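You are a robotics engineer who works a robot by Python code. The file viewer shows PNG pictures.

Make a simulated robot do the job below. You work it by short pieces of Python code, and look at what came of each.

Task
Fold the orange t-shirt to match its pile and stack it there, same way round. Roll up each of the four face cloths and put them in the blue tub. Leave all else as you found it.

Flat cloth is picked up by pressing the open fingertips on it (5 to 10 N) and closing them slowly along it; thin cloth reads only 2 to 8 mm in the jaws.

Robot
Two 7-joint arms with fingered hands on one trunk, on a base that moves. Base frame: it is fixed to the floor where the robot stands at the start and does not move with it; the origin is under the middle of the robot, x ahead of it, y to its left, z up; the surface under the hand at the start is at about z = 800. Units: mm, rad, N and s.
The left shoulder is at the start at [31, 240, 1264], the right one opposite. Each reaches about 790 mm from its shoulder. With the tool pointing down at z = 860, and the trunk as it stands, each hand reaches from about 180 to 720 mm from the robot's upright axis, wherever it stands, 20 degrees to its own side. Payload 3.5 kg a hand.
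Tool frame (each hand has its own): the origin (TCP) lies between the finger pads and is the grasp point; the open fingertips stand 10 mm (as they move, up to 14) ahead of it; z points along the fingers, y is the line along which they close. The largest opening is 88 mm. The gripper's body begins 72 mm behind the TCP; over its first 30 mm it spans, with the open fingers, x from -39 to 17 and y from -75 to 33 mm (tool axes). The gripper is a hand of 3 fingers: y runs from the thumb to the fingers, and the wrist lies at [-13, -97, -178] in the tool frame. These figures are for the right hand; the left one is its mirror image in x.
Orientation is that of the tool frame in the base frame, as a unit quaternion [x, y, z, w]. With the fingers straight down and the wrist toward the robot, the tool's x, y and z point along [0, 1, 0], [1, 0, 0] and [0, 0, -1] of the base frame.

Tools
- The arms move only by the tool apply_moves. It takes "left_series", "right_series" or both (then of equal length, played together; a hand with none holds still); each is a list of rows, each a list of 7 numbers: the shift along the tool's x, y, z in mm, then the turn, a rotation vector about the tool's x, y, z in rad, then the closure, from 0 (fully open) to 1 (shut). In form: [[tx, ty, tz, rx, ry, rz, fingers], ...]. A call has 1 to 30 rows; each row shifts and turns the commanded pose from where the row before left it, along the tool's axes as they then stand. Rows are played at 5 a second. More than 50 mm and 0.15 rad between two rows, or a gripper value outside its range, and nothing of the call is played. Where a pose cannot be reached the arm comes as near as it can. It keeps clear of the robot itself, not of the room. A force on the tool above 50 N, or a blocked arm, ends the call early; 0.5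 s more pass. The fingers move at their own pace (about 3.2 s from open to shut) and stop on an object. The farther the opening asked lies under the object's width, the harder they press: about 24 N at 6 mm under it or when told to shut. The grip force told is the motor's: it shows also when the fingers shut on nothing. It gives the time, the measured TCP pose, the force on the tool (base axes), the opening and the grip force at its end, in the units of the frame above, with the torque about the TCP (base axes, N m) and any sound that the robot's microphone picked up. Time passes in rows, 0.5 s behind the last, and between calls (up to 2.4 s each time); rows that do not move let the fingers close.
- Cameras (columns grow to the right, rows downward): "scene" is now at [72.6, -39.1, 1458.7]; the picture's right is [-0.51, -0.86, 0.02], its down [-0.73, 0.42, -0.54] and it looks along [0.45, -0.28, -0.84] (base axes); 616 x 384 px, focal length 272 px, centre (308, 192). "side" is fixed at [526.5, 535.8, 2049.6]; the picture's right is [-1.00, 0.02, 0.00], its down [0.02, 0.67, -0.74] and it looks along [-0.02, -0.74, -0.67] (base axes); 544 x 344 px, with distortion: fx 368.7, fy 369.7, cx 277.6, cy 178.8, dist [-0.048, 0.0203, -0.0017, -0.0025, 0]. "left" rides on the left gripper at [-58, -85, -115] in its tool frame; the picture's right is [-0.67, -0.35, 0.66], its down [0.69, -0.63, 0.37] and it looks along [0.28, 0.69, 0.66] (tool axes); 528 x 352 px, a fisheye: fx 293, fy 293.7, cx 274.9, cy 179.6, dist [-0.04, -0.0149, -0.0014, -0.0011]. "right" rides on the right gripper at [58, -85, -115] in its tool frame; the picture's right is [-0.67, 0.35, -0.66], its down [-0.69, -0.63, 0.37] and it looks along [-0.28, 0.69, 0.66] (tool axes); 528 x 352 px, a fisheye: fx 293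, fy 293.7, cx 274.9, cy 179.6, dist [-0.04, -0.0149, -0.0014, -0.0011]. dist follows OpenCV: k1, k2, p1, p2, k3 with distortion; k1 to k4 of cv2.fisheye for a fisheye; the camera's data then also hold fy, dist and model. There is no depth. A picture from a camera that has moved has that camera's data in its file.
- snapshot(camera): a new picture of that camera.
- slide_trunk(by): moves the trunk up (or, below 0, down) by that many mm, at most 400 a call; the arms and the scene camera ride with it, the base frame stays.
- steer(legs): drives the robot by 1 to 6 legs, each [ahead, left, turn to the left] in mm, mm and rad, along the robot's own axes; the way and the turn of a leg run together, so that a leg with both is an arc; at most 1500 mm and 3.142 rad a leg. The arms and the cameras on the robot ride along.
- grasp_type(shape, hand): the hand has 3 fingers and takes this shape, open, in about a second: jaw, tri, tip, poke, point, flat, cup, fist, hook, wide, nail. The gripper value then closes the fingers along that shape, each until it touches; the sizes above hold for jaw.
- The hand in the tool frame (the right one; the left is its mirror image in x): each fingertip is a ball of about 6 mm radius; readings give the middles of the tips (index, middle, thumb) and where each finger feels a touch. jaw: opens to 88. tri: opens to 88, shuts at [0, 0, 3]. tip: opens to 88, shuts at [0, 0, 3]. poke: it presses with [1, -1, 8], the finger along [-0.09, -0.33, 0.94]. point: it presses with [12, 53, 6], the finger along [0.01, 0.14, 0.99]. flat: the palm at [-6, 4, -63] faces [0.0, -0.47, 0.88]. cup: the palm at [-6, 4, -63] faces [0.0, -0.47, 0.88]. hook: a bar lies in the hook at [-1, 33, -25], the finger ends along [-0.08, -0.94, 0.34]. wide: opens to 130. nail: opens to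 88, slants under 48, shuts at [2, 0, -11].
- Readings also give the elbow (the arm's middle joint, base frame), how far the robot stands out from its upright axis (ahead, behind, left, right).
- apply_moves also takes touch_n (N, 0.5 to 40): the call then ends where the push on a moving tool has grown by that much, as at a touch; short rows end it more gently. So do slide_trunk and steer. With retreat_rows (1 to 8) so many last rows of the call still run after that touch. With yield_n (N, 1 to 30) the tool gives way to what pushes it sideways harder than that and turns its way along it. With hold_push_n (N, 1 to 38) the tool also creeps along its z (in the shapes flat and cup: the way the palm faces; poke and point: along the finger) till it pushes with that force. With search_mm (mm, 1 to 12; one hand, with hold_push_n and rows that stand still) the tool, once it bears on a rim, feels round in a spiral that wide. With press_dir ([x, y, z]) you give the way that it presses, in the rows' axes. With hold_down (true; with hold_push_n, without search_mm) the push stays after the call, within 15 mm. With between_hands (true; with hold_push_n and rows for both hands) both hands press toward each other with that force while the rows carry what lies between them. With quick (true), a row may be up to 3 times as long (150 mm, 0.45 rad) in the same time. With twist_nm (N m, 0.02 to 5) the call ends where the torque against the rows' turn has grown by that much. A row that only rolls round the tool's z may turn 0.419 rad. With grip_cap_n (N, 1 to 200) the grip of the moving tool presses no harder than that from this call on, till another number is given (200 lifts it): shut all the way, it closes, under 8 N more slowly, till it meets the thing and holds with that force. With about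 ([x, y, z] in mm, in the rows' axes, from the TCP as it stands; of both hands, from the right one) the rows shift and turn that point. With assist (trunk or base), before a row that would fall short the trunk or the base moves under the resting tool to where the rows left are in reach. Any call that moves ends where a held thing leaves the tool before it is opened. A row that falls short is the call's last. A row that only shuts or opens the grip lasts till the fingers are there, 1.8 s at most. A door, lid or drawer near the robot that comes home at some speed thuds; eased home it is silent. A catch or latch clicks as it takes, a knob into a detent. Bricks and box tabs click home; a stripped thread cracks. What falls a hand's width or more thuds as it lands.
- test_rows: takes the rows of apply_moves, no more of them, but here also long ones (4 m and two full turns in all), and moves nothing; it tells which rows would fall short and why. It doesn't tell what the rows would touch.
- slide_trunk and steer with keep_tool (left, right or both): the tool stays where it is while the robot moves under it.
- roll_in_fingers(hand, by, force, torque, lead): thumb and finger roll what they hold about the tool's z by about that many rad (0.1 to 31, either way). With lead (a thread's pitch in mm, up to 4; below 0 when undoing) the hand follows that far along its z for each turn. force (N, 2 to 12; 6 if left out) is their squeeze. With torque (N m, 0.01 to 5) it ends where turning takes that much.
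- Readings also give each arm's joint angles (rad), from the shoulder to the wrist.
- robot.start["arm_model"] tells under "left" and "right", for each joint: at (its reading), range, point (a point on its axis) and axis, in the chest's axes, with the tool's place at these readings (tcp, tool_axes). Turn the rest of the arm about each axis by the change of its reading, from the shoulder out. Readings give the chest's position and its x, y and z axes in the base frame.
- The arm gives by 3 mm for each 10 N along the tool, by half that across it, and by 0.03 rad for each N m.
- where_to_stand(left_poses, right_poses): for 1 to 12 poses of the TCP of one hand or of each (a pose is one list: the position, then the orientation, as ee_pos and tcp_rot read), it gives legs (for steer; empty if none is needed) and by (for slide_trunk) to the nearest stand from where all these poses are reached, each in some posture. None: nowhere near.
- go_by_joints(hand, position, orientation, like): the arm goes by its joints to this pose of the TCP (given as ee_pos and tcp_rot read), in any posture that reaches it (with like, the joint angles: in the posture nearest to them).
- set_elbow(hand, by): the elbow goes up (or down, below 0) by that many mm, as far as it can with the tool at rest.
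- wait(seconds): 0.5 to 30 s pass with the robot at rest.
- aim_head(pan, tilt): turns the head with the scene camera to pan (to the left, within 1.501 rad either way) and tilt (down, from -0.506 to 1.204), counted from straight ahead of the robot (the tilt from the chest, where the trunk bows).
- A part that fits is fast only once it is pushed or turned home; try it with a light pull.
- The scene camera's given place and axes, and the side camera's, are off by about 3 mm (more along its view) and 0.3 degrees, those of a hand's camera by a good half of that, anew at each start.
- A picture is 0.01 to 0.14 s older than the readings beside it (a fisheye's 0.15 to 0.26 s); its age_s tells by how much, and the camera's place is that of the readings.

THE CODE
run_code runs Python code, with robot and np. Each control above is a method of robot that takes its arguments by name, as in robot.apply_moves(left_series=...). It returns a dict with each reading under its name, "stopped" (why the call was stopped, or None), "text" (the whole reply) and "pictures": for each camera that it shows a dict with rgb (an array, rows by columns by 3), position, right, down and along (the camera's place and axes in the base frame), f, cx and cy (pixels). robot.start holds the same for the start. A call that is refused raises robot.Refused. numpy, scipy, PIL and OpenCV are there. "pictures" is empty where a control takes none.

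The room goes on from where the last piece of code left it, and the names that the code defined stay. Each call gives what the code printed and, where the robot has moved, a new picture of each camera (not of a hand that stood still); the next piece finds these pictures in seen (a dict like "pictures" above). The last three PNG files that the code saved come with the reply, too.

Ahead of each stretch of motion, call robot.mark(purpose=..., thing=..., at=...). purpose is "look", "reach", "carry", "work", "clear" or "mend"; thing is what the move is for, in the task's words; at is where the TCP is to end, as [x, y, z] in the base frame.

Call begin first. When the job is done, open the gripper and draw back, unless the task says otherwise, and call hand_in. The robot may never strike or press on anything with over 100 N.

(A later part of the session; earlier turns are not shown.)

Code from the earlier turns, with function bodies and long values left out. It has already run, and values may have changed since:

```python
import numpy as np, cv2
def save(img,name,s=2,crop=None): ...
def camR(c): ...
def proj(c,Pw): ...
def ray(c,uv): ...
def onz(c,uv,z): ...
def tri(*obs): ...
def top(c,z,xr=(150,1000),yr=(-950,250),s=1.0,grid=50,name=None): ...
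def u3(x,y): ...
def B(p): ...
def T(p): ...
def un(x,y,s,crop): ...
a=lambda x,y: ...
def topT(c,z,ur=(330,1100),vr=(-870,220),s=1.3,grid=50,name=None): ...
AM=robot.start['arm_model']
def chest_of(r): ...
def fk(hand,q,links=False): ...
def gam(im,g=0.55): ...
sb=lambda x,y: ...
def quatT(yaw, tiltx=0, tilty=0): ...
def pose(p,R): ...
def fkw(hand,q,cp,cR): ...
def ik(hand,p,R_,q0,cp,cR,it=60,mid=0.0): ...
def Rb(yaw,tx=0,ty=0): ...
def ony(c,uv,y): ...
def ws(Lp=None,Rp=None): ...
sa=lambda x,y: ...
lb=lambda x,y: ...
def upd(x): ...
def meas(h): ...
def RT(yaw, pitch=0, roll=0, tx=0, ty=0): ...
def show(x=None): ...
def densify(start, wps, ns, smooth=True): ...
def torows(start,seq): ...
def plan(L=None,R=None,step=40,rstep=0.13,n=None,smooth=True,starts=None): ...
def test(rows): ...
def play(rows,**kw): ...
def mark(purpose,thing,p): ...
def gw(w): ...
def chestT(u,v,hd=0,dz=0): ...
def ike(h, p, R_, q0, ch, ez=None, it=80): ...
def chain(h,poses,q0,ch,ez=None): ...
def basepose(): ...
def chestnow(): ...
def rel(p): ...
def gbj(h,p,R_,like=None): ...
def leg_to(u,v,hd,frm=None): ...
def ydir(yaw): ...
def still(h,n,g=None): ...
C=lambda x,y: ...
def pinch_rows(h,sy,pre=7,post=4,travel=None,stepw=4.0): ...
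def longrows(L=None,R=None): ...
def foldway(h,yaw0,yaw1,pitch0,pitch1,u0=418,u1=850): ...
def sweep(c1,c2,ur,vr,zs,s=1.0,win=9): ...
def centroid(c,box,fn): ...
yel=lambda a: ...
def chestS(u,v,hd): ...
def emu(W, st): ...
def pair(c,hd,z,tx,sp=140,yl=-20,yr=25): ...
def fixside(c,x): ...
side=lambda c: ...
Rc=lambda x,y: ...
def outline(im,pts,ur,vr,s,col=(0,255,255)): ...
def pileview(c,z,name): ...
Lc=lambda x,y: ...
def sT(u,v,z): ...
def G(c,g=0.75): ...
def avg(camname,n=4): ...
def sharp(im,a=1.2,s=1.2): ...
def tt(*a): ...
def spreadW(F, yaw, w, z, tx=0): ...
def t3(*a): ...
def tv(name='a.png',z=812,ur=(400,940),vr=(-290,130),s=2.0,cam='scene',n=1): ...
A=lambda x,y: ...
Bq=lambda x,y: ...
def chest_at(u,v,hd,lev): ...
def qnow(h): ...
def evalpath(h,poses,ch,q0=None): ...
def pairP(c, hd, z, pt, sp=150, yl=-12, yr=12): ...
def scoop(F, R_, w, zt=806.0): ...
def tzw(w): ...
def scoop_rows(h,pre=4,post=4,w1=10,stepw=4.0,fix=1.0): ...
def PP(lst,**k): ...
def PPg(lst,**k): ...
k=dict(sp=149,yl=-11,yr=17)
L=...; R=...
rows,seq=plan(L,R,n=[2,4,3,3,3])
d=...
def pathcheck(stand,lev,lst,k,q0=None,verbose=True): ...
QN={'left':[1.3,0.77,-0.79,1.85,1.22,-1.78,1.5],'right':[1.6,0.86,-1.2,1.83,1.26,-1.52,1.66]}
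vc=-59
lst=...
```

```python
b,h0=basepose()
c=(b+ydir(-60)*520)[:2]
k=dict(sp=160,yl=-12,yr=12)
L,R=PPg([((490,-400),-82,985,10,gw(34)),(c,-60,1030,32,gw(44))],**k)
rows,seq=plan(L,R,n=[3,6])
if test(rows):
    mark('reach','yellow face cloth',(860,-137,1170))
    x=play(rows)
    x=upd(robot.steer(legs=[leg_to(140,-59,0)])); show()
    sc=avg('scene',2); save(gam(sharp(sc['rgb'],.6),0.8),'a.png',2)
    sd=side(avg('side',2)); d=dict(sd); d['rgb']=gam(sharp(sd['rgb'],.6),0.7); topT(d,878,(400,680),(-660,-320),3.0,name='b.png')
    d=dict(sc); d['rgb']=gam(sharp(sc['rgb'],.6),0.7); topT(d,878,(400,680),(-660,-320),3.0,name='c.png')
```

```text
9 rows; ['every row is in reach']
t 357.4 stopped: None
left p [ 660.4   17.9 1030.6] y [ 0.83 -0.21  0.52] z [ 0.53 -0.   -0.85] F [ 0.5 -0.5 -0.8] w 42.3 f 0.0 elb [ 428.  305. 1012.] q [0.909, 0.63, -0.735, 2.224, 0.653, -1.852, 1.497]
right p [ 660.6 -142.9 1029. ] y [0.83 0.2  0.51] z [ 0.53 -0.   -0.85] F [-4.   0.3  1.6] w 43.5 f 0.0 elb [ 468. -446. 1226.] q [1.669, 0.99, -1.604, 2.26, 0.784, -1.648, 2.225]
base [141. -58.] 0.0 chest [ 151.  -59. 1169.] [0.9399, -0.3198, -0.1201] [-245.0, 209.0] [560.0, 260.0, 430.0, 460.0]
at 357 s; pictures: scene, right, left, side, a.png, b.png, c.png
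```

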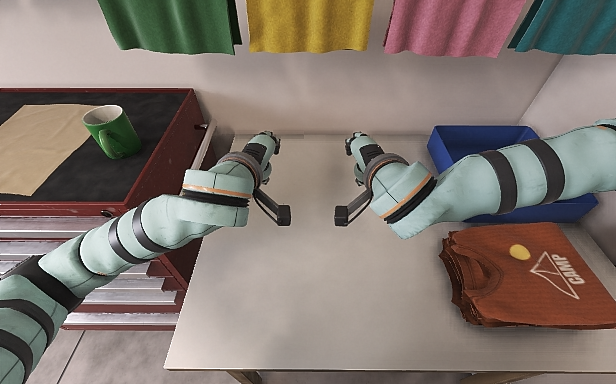

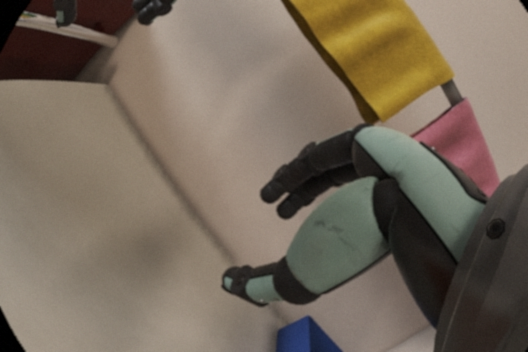

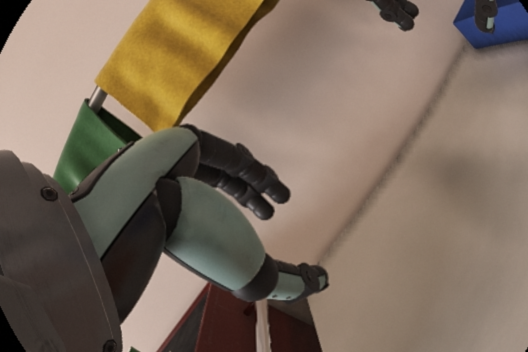

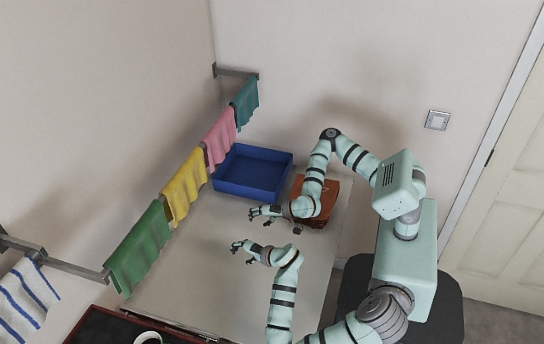

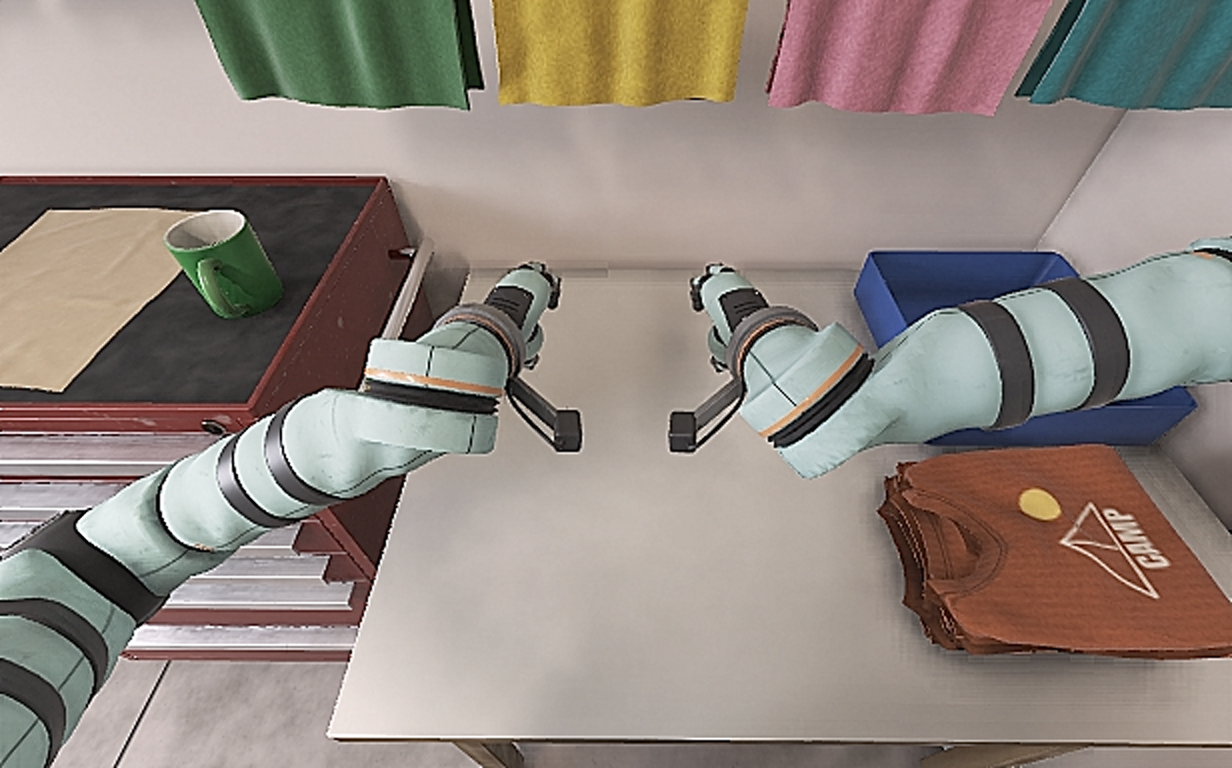

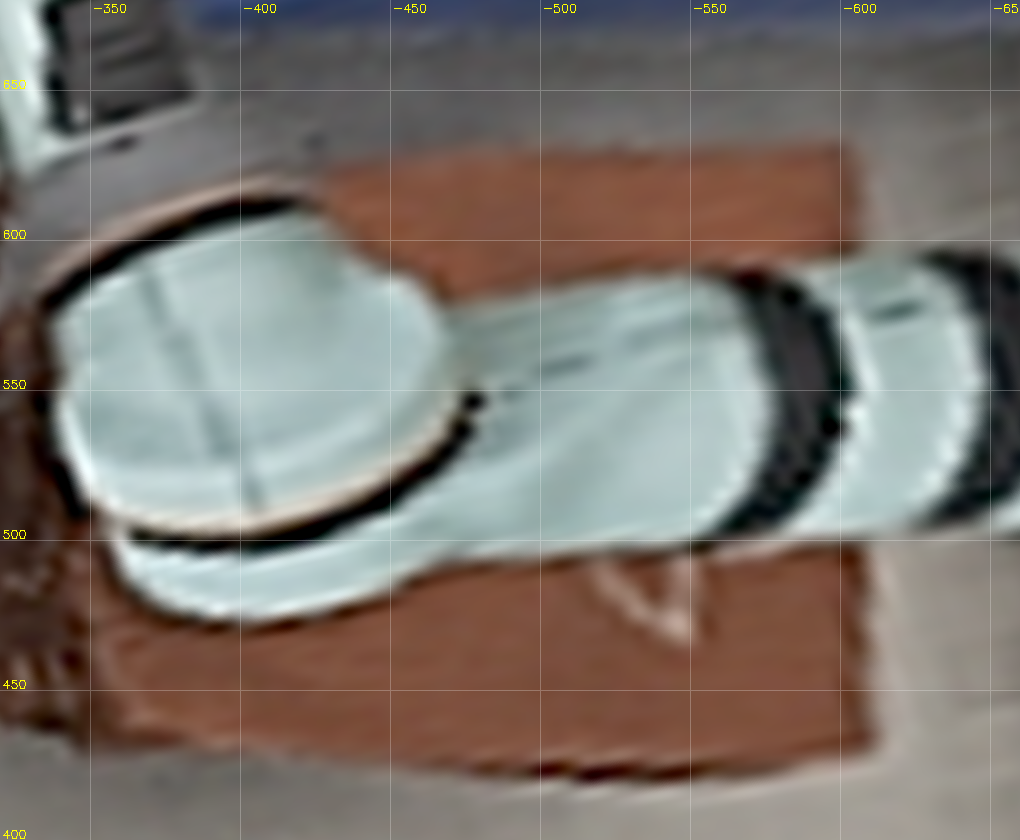

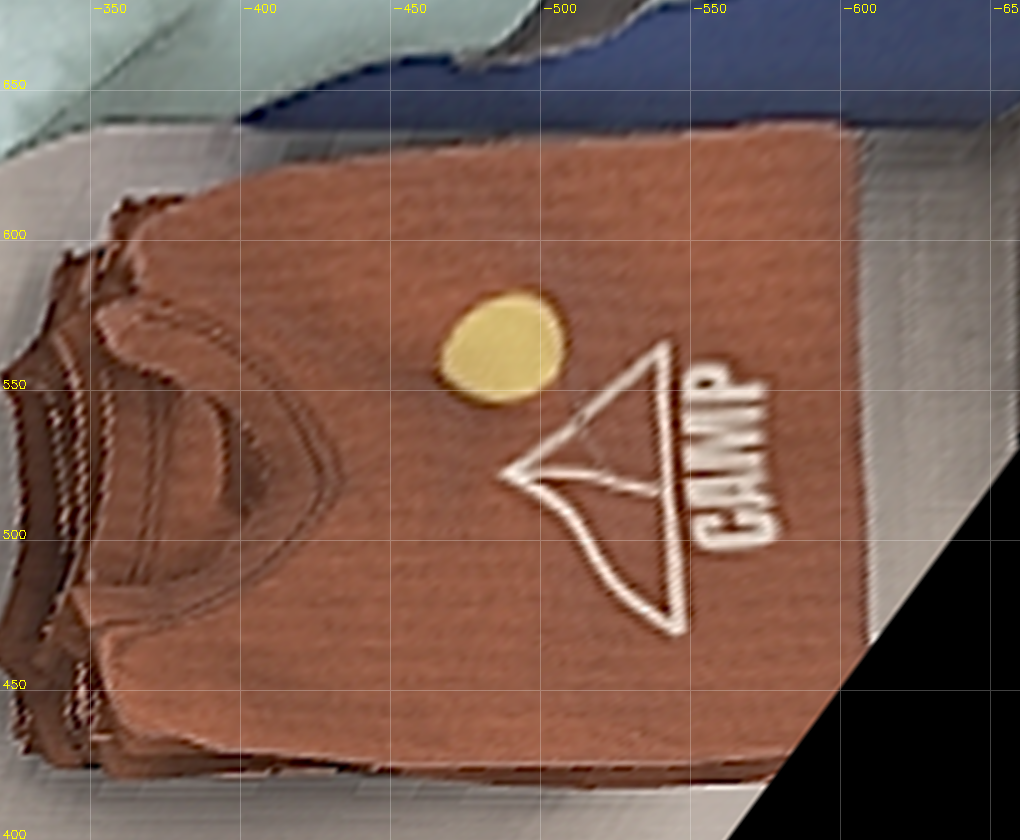

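```python
k=dict(sp=160,yl=-12,yr=12)
for pt in (105,112,120):
  for u in (858,872):
    L,R=PPg([((740,-59),0,1080,70,gw(44)),((815,-59),0,1115,pt-5,gw(44)),((u,-59),0,1135,pt,gw(44)),((u,-59),0,1172,pt,gw(44))],**k)
    print(pt,u,end=' '); test(longrows(L,R))
```

```text
105 858 4 rows; ['every row is in reach']
105 872 4 rows; ['every row is in reach']
112 858 4 rows; ['every row is in reach']
112 872 4 rows; ['every row is in reach']
120 858 4 rows; ['left hand would fall short: row 3 (row 3: joint 7 at its end (1 is at the shoulder); short by 11.0 mm and 0.017 rad; another posture of the arm reaches the last pose; with assist the robot looks for a place from which the rows are in reach)', 'right hand would fall short: row 3 (row 3: joint 7 at its end (1 is at the shoulder); short by 10.0 mm and 0.017 rad; another posture of the arm reaches the last pose; with assist the robot looks for a place from which the rows are in reach)']
120 872 4 rows; ['left hand would fall short: row 3, 4 (row 3: joint 7 at its end (1 is at the shoulder); short by 24.0 mm and 0.035 rad; the last pose is in reach with the trunk moved by -100.0 mm; with assist the robot looks for a place from which the rows are in reach)', 'right hand would fall short: row 3, 4 (row 3: joint 7 at its end (1 is at the shoulder); short by 25.0 mm and 0.035 rad; the last pose is in reach with the trunk moved by -100.0 mm; with assist the robot looks for a place from which the rows are in reach)']
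at 357 s; pictures: scene, side
```

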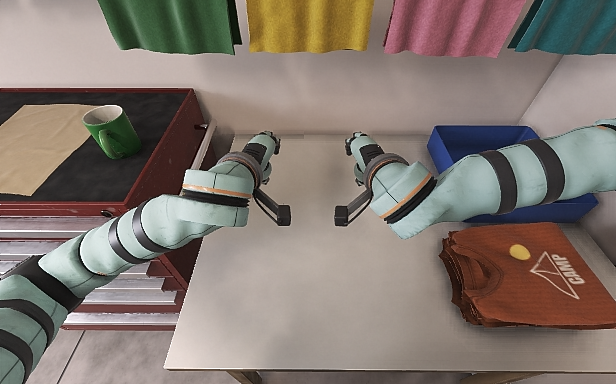

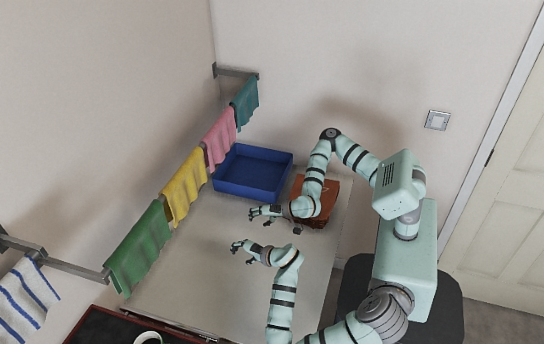

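```python
L,R=PPg([((740,-59),0,1085,72,gw(48)),((815,-59),0,1140,110,gw(50))],**k)
rows,seq=plan(L,R,n=[6,6])
if test(rows):
    x=play(rows); show()
    rc=avg('right',2); lc=avg('left',2); sc=avg('scene',2)
    save(gam(sharp(rc['rgb']),0.8),'a.png',2.2); save(gam(sharp(lc['rgb']),0.8),'b.png',2.2); save(gam(sharp(sc['rgb']),0.8),'c.png',6,(220,0,400,120))
```

```text
12 rows; ['every row is in reach']
t 361.0 stopped: None
left p [ 815.    23.2 1140.1] y [-0.33 -0.21  0.92] z [0.94 0.   0.34] F [ 4.5 -1.3  3.3] w 49.9 f 0.1 elb [ 466.  248. 1037.] q [1.112, 0.496, -1.031, 1.199, -1.292, -1.4, 2.519]
right p [ 815.8 -136.8 1139.9] y [-0.33  0.21  0.92] z [0.94 0.   0.34] F [-7.5  1.1  0.7] w 48.4 f 0.0 elb [ 503. -354. 1131.] q [1.48, 0.581, -1.716, 1.211, -0.501, -1.943, 2.813]
base [141. -58.] 0.0 chest [ 152.  -58. 1168.] [0.9395, -0.32, -0.1219] [-245.0, 209.0] [700.0, 260.0, 380.0, 380.0]
  > left joints allow a turn about the tool's z of: [3.491, -0.524]
  > right joints allow a turn about the tool's z of: [0.524, -3.491]
at 361 s; pictures: scene, right, left, side, a.png, b.png, c.png
```

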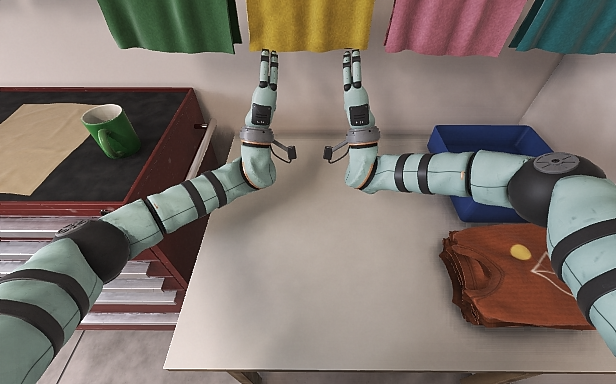

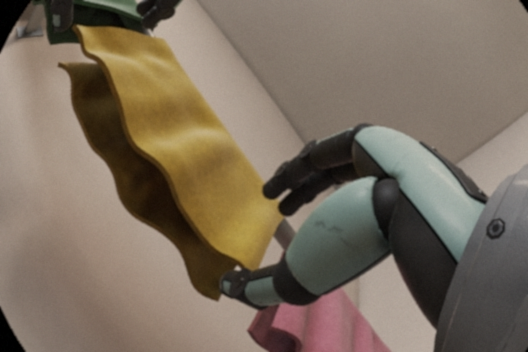

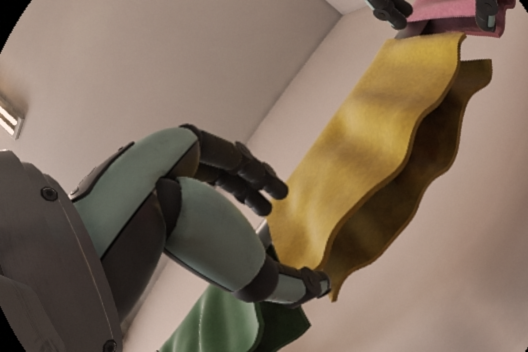

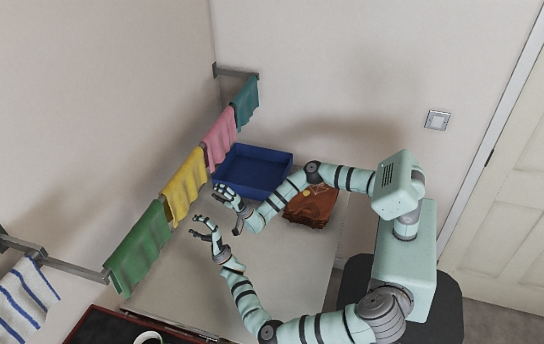

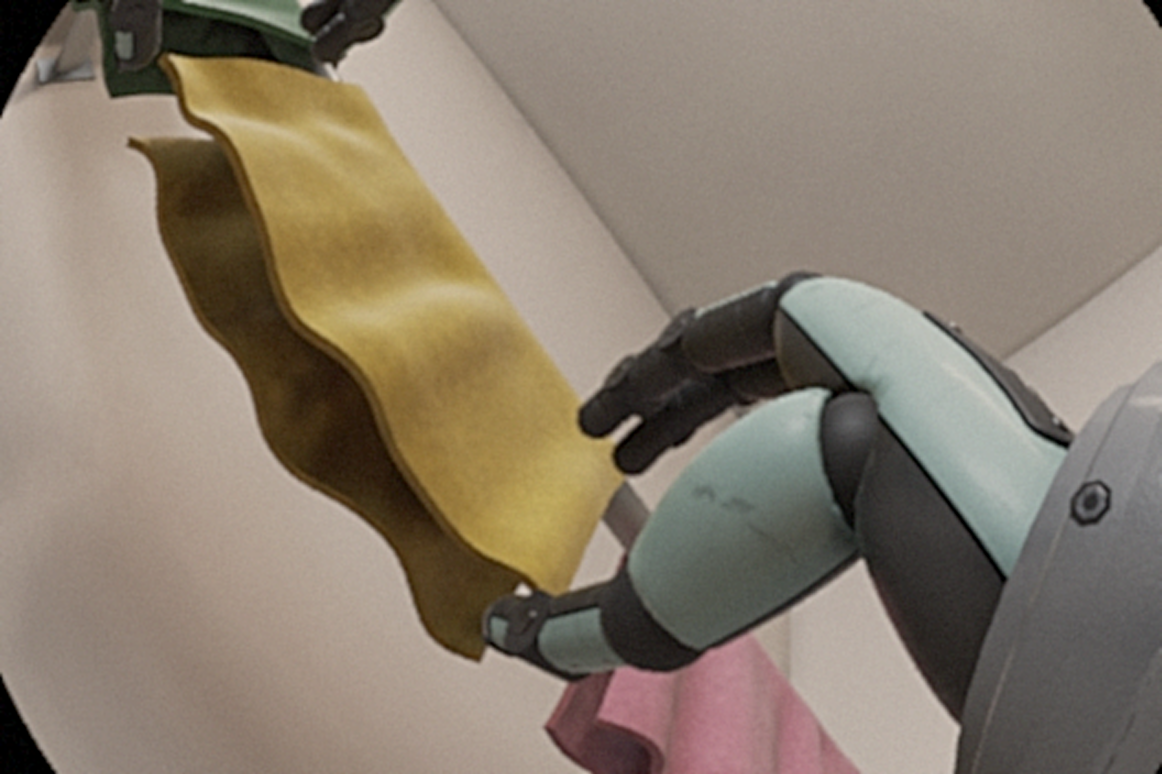

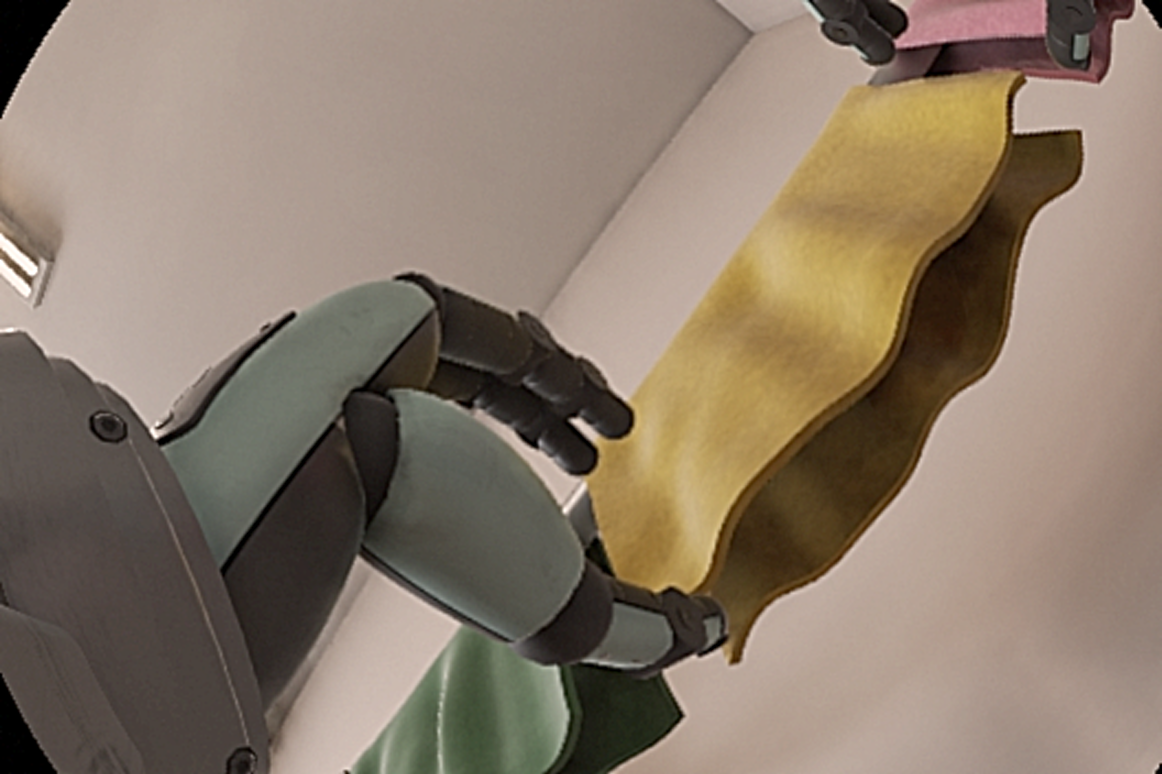

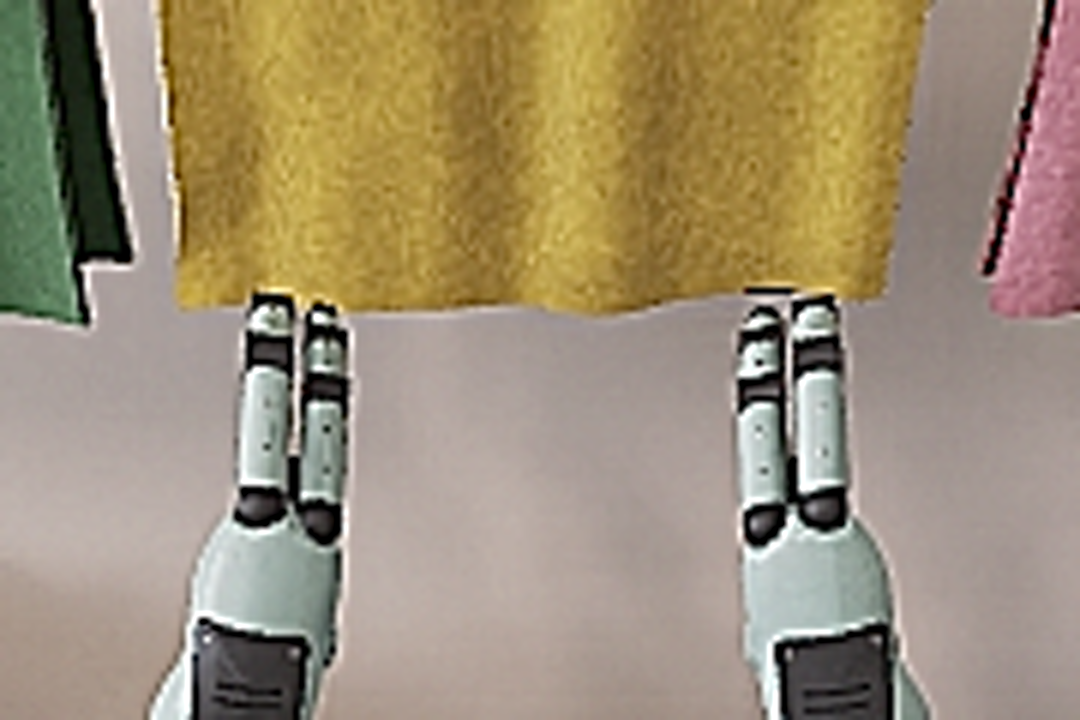

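```python
def edge_rows(sc,x0,x1,y0=0,y1=110):
    im=cv2.GaussianBlur(sc['rgb'],(0,0),.6).astype(float); sat=(im.max(2)-im.min(2))/(im.max(2)+1)
    ys=[]
    for x_ in range(x0,x1):
        col=sat[y0:y1,x_]; i=np.where(col>0.3)[0]
        if len(i)==0: ys.append(np.nan); continue
        j=i[0]
        while j+1<len(col) and col[j+1]>0.3: j+=1
        ys.append(y0+j+ (col[j]-.3)/(col[j]-col[min(j+1,len(col)-1)]+1e-6))
    return np.arange(x0,x1),np.array(ys)
def onedge(c,uv,sc,xs,ys):
    d=ray(c,uv); ts=np.arange(60,420,1.0); P=c['position']+ts[:,None]*d
    q=np.array([proj(sc,p_) for p_ in P]); e=q[:,1]-np.interp(q[:,0],xs,ys)
    i=np.argmin(abs(e)); return T(P[i]).round(0)
sc0=seen['scene']
xs=np.array([250,262,275,300,317,330,345,367]); ys=np.array([51,50.5,51.5,50,52.3,50.5,49,49.5])
S=lambda x,y: un(x,y,2.2,(0,0))
print('right cam front',[tuple(onedge(rc,S(*a),sc,xs,ys)) for a in ((162,58),(190,118),(225,140),(262,240),(298,328),(360,385),(400,470),(450,535),(515,572),(555,595))])
print('left cam front',[tuple(onedge(lc,S(*a),sc,xs,ys)) for a in ((1022,75),(1008,140),(975,215),(925,268),(890,365),(820,425),(750,487),(722,545),(700,595))])
print('back corners',t3((rc,S(130,143)),(lc,S(735,662))),t3((rc,S(480,660)),(lc,S(1080,132))))
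print('rail ends',t3((rc,S(358,87)),(lc,S(588,478))),t3((rc,S(625,478)),(lc,S(852,88))))
```

```text
right cam front [(np.float64(856.0), np.float64(65.0), np.float64(1154.0)), (np.float64(857.0), np.float64(32.0), np.float64(1154.0)), (np.float64(850.0), np.float64(13.0), np.float64(1156.0)), (np.float64(857.0), np.float64(-24.0), np.float64(1155.0)), (np.float64(861.0), np.float64(-53.0), np.float64(1152.0)), (np.float64(854.0), np.float64(-79.0), np.float64(1153.0)), (np.float64(861.0), np.float64(-105.0), np.float64(1153.0)), (np.float64(863.0), np.float64(-129.0), np.float64(1155.0)), (np.float64(855.0), np.float64(-149.0), np.float64(1158.0)), (np.float64(851.0), np.float64(-163.0), np.float64(1160.0))]
left cam front [(np.float64(853.0), np.float64(-163.0), np.float64(1158.0)), (np.float64(859.0), np.float64(-136.0), np.float64(1157.0)), (np.float64(860.0), np.float64(-103.0), np.float64(1154.0)), (np.float64(854.0), np.float64(-76.0), np.float64(1154.0)), (np.float64(862.0), np.float64(-47.0), np.float64(1153.0)), (np.float64(856.0), np.float64(-21.0), np.float64(1155.0)), (np.float64(849.0), np.float64(5.0), np.float64(1156.0)), (np.float64(854.0), np.float64(23.0), np.float64(1155.0)), (np.float64(859.0), np.float64(40.0), np.float64(1154.0))]
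back corners (array([ 891.5,   57.2, 1155.7]), [0.1, 0.1]) (array([ 885.5, -168.9, 1151.6]), [0.2, 0.2])
rail ends (array([ 862.5,   61.5, 1283.9]), [3.6, 3.6]) (array([ 866.4, -178.5, 1291.8]), [2.9, 2.9])
at 361 s; pictures: none, as the robot has not moved
```

```python
def by_thumb(t,R_,w): return (np.array(t,float)+R_[:,1]*(w/2+6)-R_[:,2]*3.3,R_,gw(w) if w>2 else 1.0)
RL=RT(-12,113); RR=RT(12,113)
tL=np.array([869,29,1165.]); tR=np.array([874,-129,1165.])
L=[by_thumb(tL+[-4,0,-28],RL,50),by_thumb(tL,RL,50)]; R=[by_thumb(tR+[-4,0,-28],RR,50),by_thumb(tR,RR,50)]
rows,seq=plan(L,R,n=[4,4])
if test(rows):
    x=play(rows); show()
    rc=avg('right',1); lc=avg('left',1)
    save(gam(sharp(rc['rgb']),0.7),'a.png',3.4,(50,20,370,340)); save(gam(sharp(lc['rgb']),0.7),'b.png',3.4,(170,20,490,340))
```

```text
8 rows; ['every row is in reach']
t 363.7 stopped: None
left p [ 854.5   22.2 1192. ] y [-0.39 -0.2   0.9 ] z [0.92 0.   0.4 ] F [ 3.4 -0.2  0.6] w 49.9 f 0.0 elb [ 488.  217. 1071.] q [1.26, 0.429, -1.009, 0.956, -1.337, -1.37, 2.651]
right p [ 858.1 -122.7 1191.9] y [-0.38  0.21  0.9 ] z [0.92 0.   0.39] F [-8.3  0.4  1.3] w 48.4 f 0.1 elb [ 510. -314. 1146.] q [1.564, 0.469, -1.696, 0.929, -0.548, -1.785, 2.862]
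base [141. -58.] 0.0 chest [ 153.  -58. 1168.] [0.9395, -0.32, -0.1222] [-245.0, 209.0] [740.0, 260.0, 350.0, 340.0]
  > left joints allow a turn about the tool's z of: [3.665, -0.349]
  > right joints allow a turn about the tool's z of: [0.175, -3.491]
at 364 s; pictures: scene, right, left, side, a.png, b.png
```

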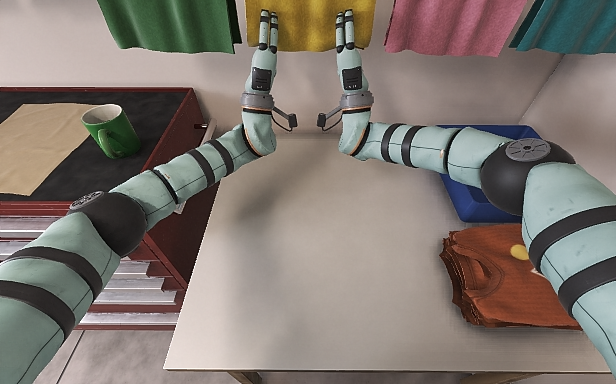

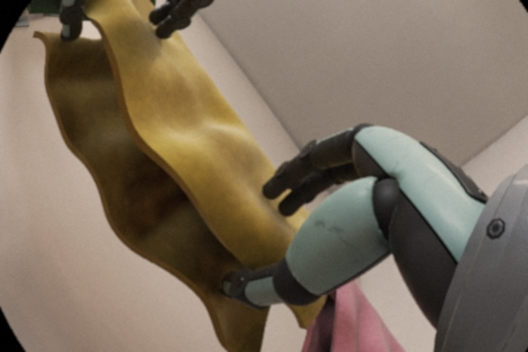

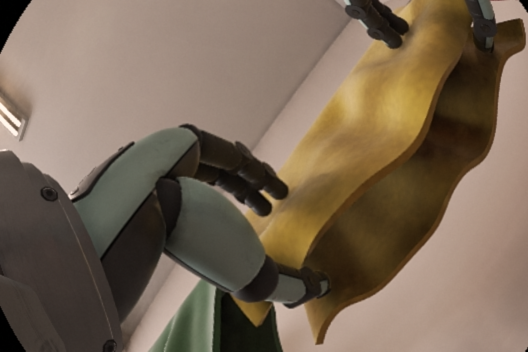

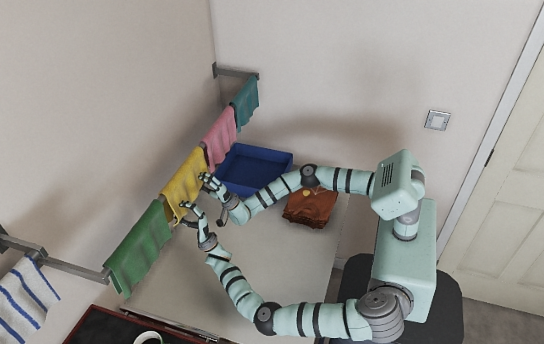

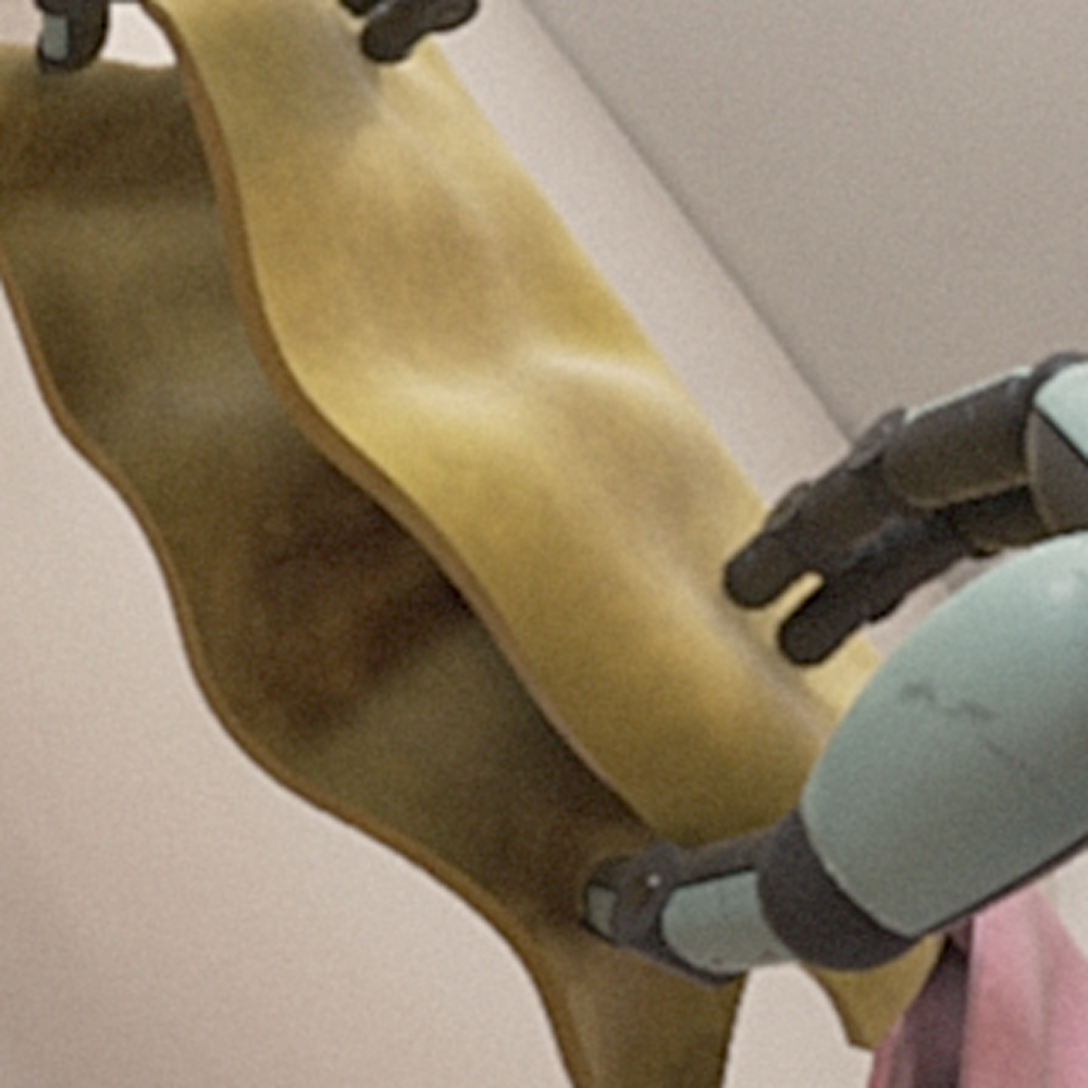

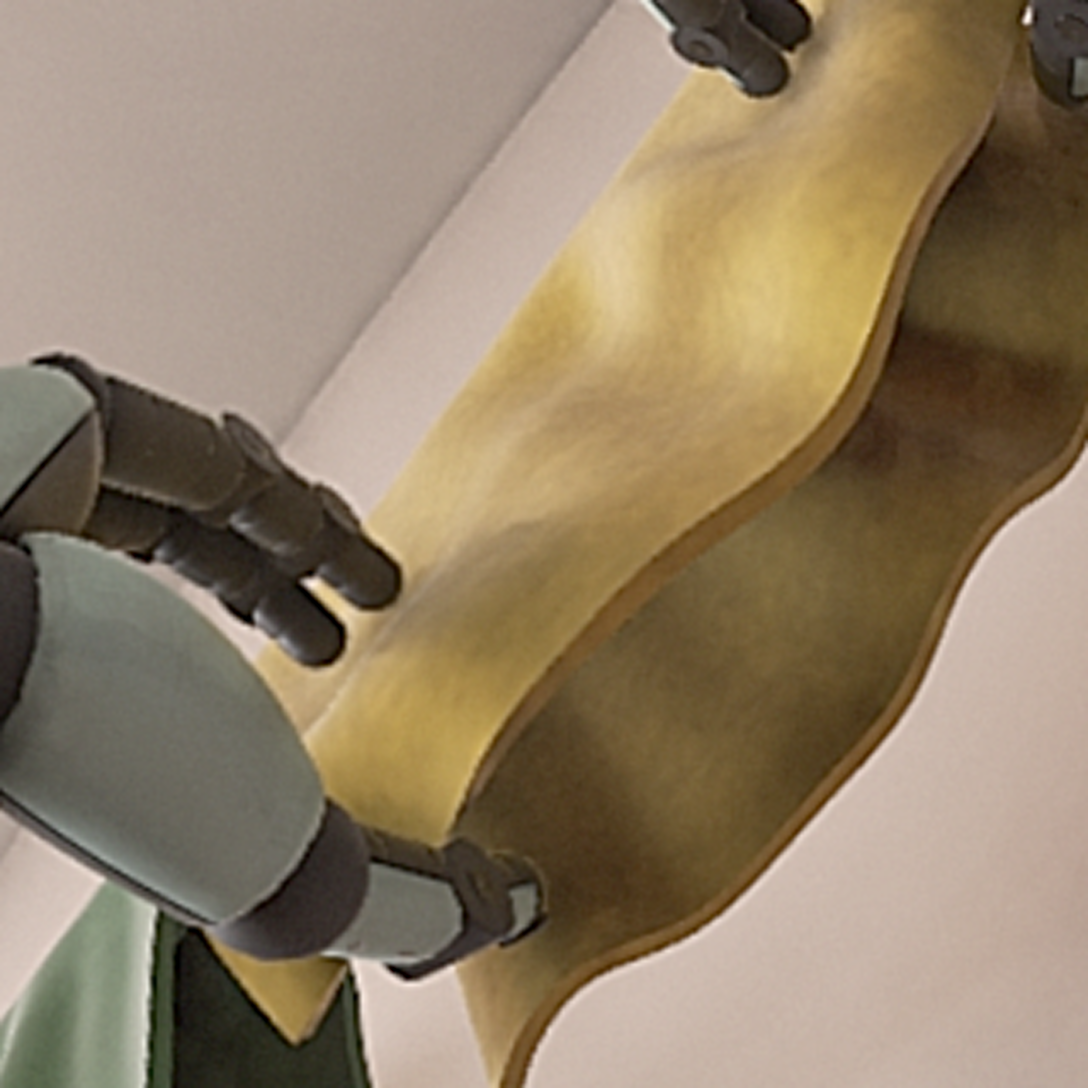

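```python
x=play({h:pinch_rows(h,-1,pre=0,post=2,travel=22,stepw=5) for h in ('left','right')}); show()
rc=avg('right',1); lc=avg('left',1)
save(gam(sharp(rc['rgb']),0.7),'a.png',3.4,(50,0,370,320)); save(gam(sharp(lc['rgb']),0.7),'b.png',3.4,(190,0,510,320))
```

```text
t 366.5 stopped: None
left p [ 862.4   27.  1172.1] y [-0.39 -0.2   0.9 ] z [0.92 0.   0.39] F [ 3.  -0.8  2.9] w 7.0 f 24.0 elb [ 488.  205. 1066.] q [1.257, 0.387, -1.014, 0.841, -1.37, -1.414, 2.749]
right p [ 866.9 -127.3 1172.6] y [-0.38  0.21  0.9 ] z [0.92 0.   0.39] F [-8.1  1.8  1.2] w 9.0 f 24.1 elb [ 509. -302. 1129.] q [1.524, 0.414, -1.696, 0.801, -0.581, -1.777, 2.929]
base [141. -58.] 0.0 chest [ 153.  -58. 1168.] [0.9395, -0.32, -0.1222] [-245.0, 209.0] [740.0, 260.0, 340.0, 320.0]
  > left_mean force: [2.56, -1.94, 2.88]
  > right_mean force: [-7.03, 4.5, 1.15]
  > left joints allow a turn about the tool's z of: [6.283, -0.175]
  > right joints allow a turn about the tool's z of: [0.175, -3.491]
at 368 s; pictures: scene, right, left, side, a.png, b.png
```

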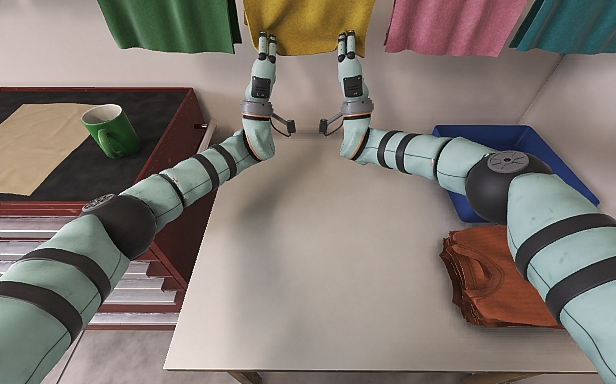

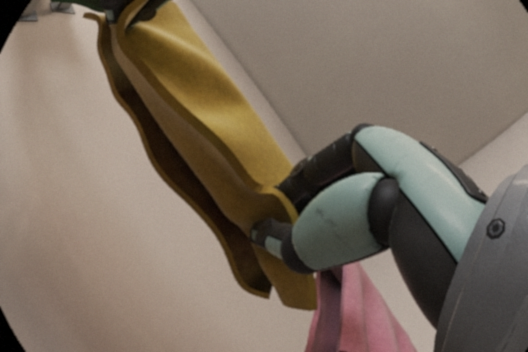

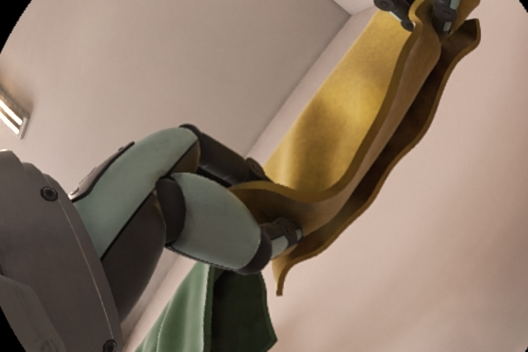

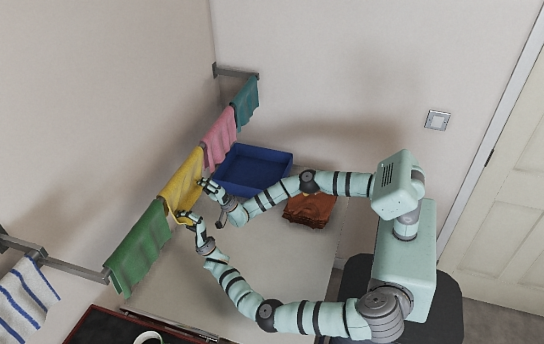

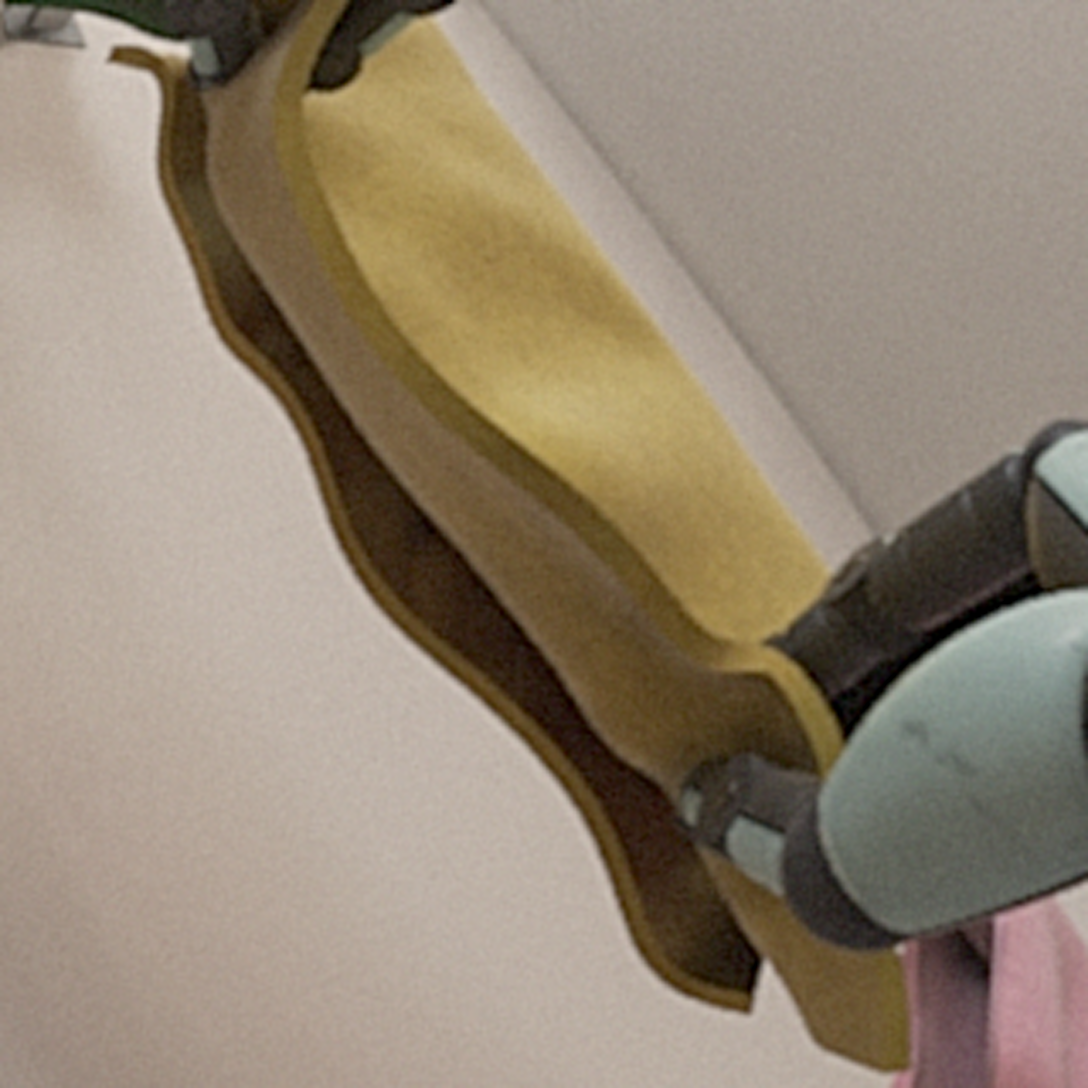

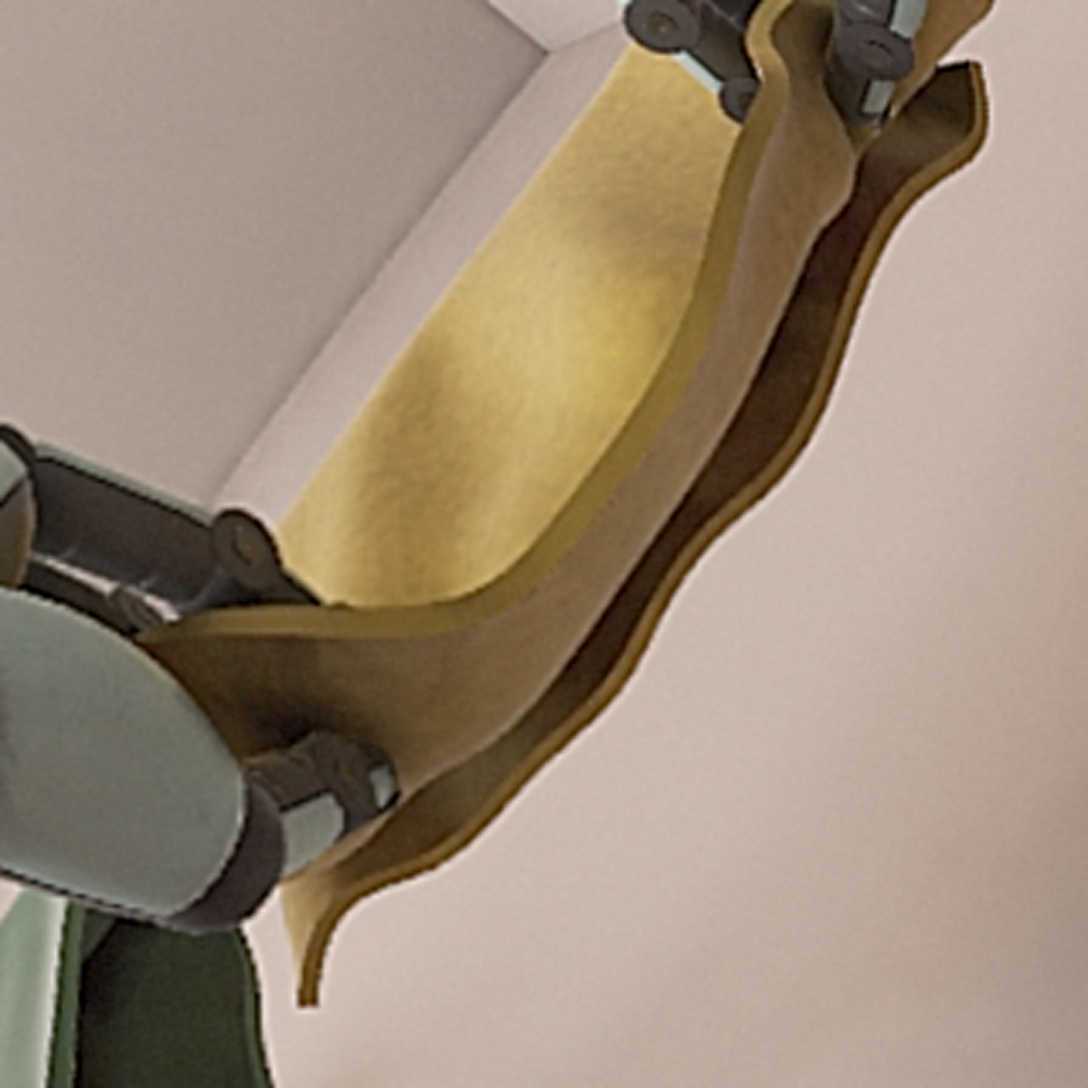

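```python
pl,_=meas('left'); pr,_=meas('right'); vc=(pl[1]+pr[1])/2; k=dict(sp=156,yl=-12,yr=12)
L,R=PPg([((805,vc),0,1200,95,1),((725,vc),0,1228,66,1),((650,vc),0,1205,36,1),((665,vc),0,1130,18,1)],**k)
rows,seq=plan(L,R,n=[4,4,5,4])
if test(rows):
    mark('carry','yellow face cloth',(530,vc-78,830))
    x=play(rows); show()
```

```text
17 rows; ['every row is in reach']
t 372.1 stopped: None
left p [ 665.5   28.  1130. ] y [ 0.93 -0.21  0.3 ] z [ 0.31 -0.   -0.95] F [ 0.7 -1.   1.1] w 3.2 f 24.8 elb [ 478.  267. 1078.] q [1.182, 0.557, -0.443, 2.075, 1.393, -2.344, 1.62]
right p [ 665.  -128.4 1129.2] y [0.93 0.21 0.3 ] z [ 0.31 -0.   -0.95] F [-2.9 -0.2  0.5] w 2.9 f 23.7 elb [ 454. -440. 1288.] q [1.873, 1.037, -1.37, 2.094, 1.393, -1.545, 1.854]
base [141. -58.] 0.0 chest [ 152.  -59. 1169.] [0.9396, -0.3201, -0.121] [-245.0, 209.0] [560.0, 260.0, 390.0, 450.0]
  > left joints allow a turn about the tool's z of: [2.443, -0.349]
  > right joints allow a turn about the tool's z of: [1.745, -2.443]
at 372 s; pictures: scene, right, left, side
```

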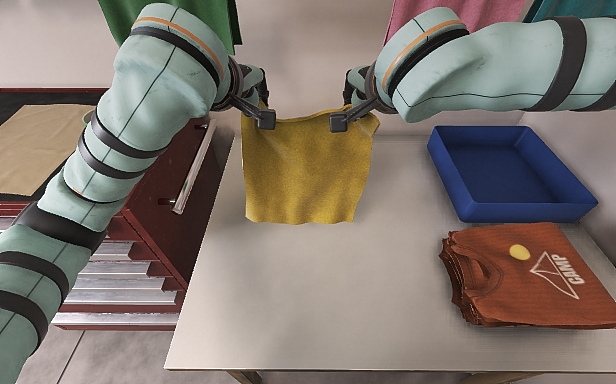

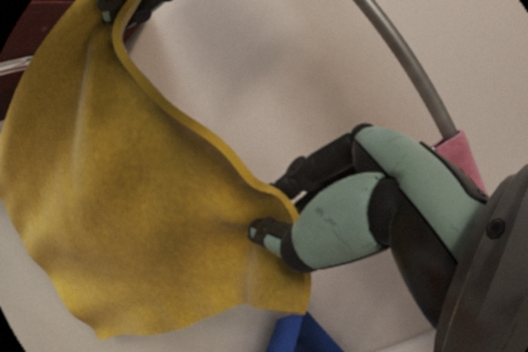

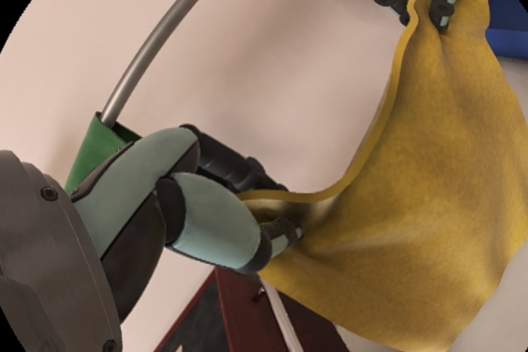

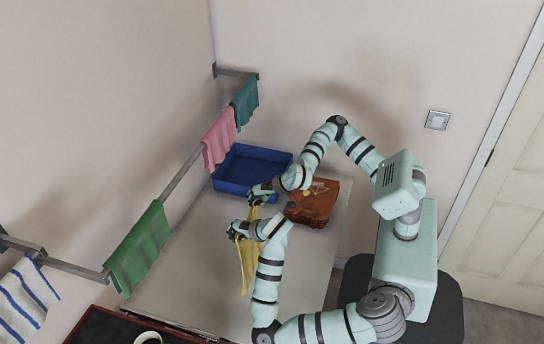

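```python
sc=seen['scene']
def onu(c,uv,u):
    p0=T(c['position']); d=T(ray(c,uv)); return p0+d*(u-p0[0])/d[0]
print([onu(sc,a,672).round(0) for a in ((247,221),(300,224),(352,222))])
k=dict(sp=159,yl=-12,yr=12)
L,R=PPg([((790,vc),0,1100,22,1),((775,vc),0,1052,22,1),((690,vc),0,968,16,1),((600,vc),0,885,6,1),((540,vc),0,830,-4,1)],**k)
rows,seq=plan(L,R,n=[4,3,4,4,4])
if test(rows):
    x=play(rows); show()
    sc=tv('a.png',z=803,ur=(460,880),vr=(-230,130),s=2.6)
```

```text
[array([672.,  93., 831.]), array([672., -36., 819.]), array([ 672., -164.,  828.])]
19 rows; ['every row is in reach']
t 381.0 stopped: None
left p [540.1  29.4 830.6] y [ 0.97 -0.21 -0.07] z [-0.07 -0.   -1.  ] F [ 0.1 -2.   0.8] w 3.2 f 24.1 elb [321. 293. 914.] q [0.468, 0.483, -0.709, 2.171, 0.873, -1.963, 1.428]
right p [ 540.3 -129.1  830.2] y [ 0.98  0.21 -0.07] z [-0.07  0.   -1.  ] F [-1.6  0.5  0.7] w 2.9 f 23.8 elb [ 468. -435. 1108.] q [1.288, 0.817, -1.597, 2.173, 0.963, -1.52, 2.124]
base [141. -58.] 0.0 chest [ 151.  -58. 1169.] [0.9398, -0.3201, -0.1198] [-245.0, 209.0] [440.0, 260.0, 420.0, 450.0]
  > left joints allow a turn about the tool's z of: [5.411, -0.873]
  > right joints allow a turn about the tool's z of: [0.698, -1.047]
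at 381 s; pictures: scene, right, left, side, a.png
```

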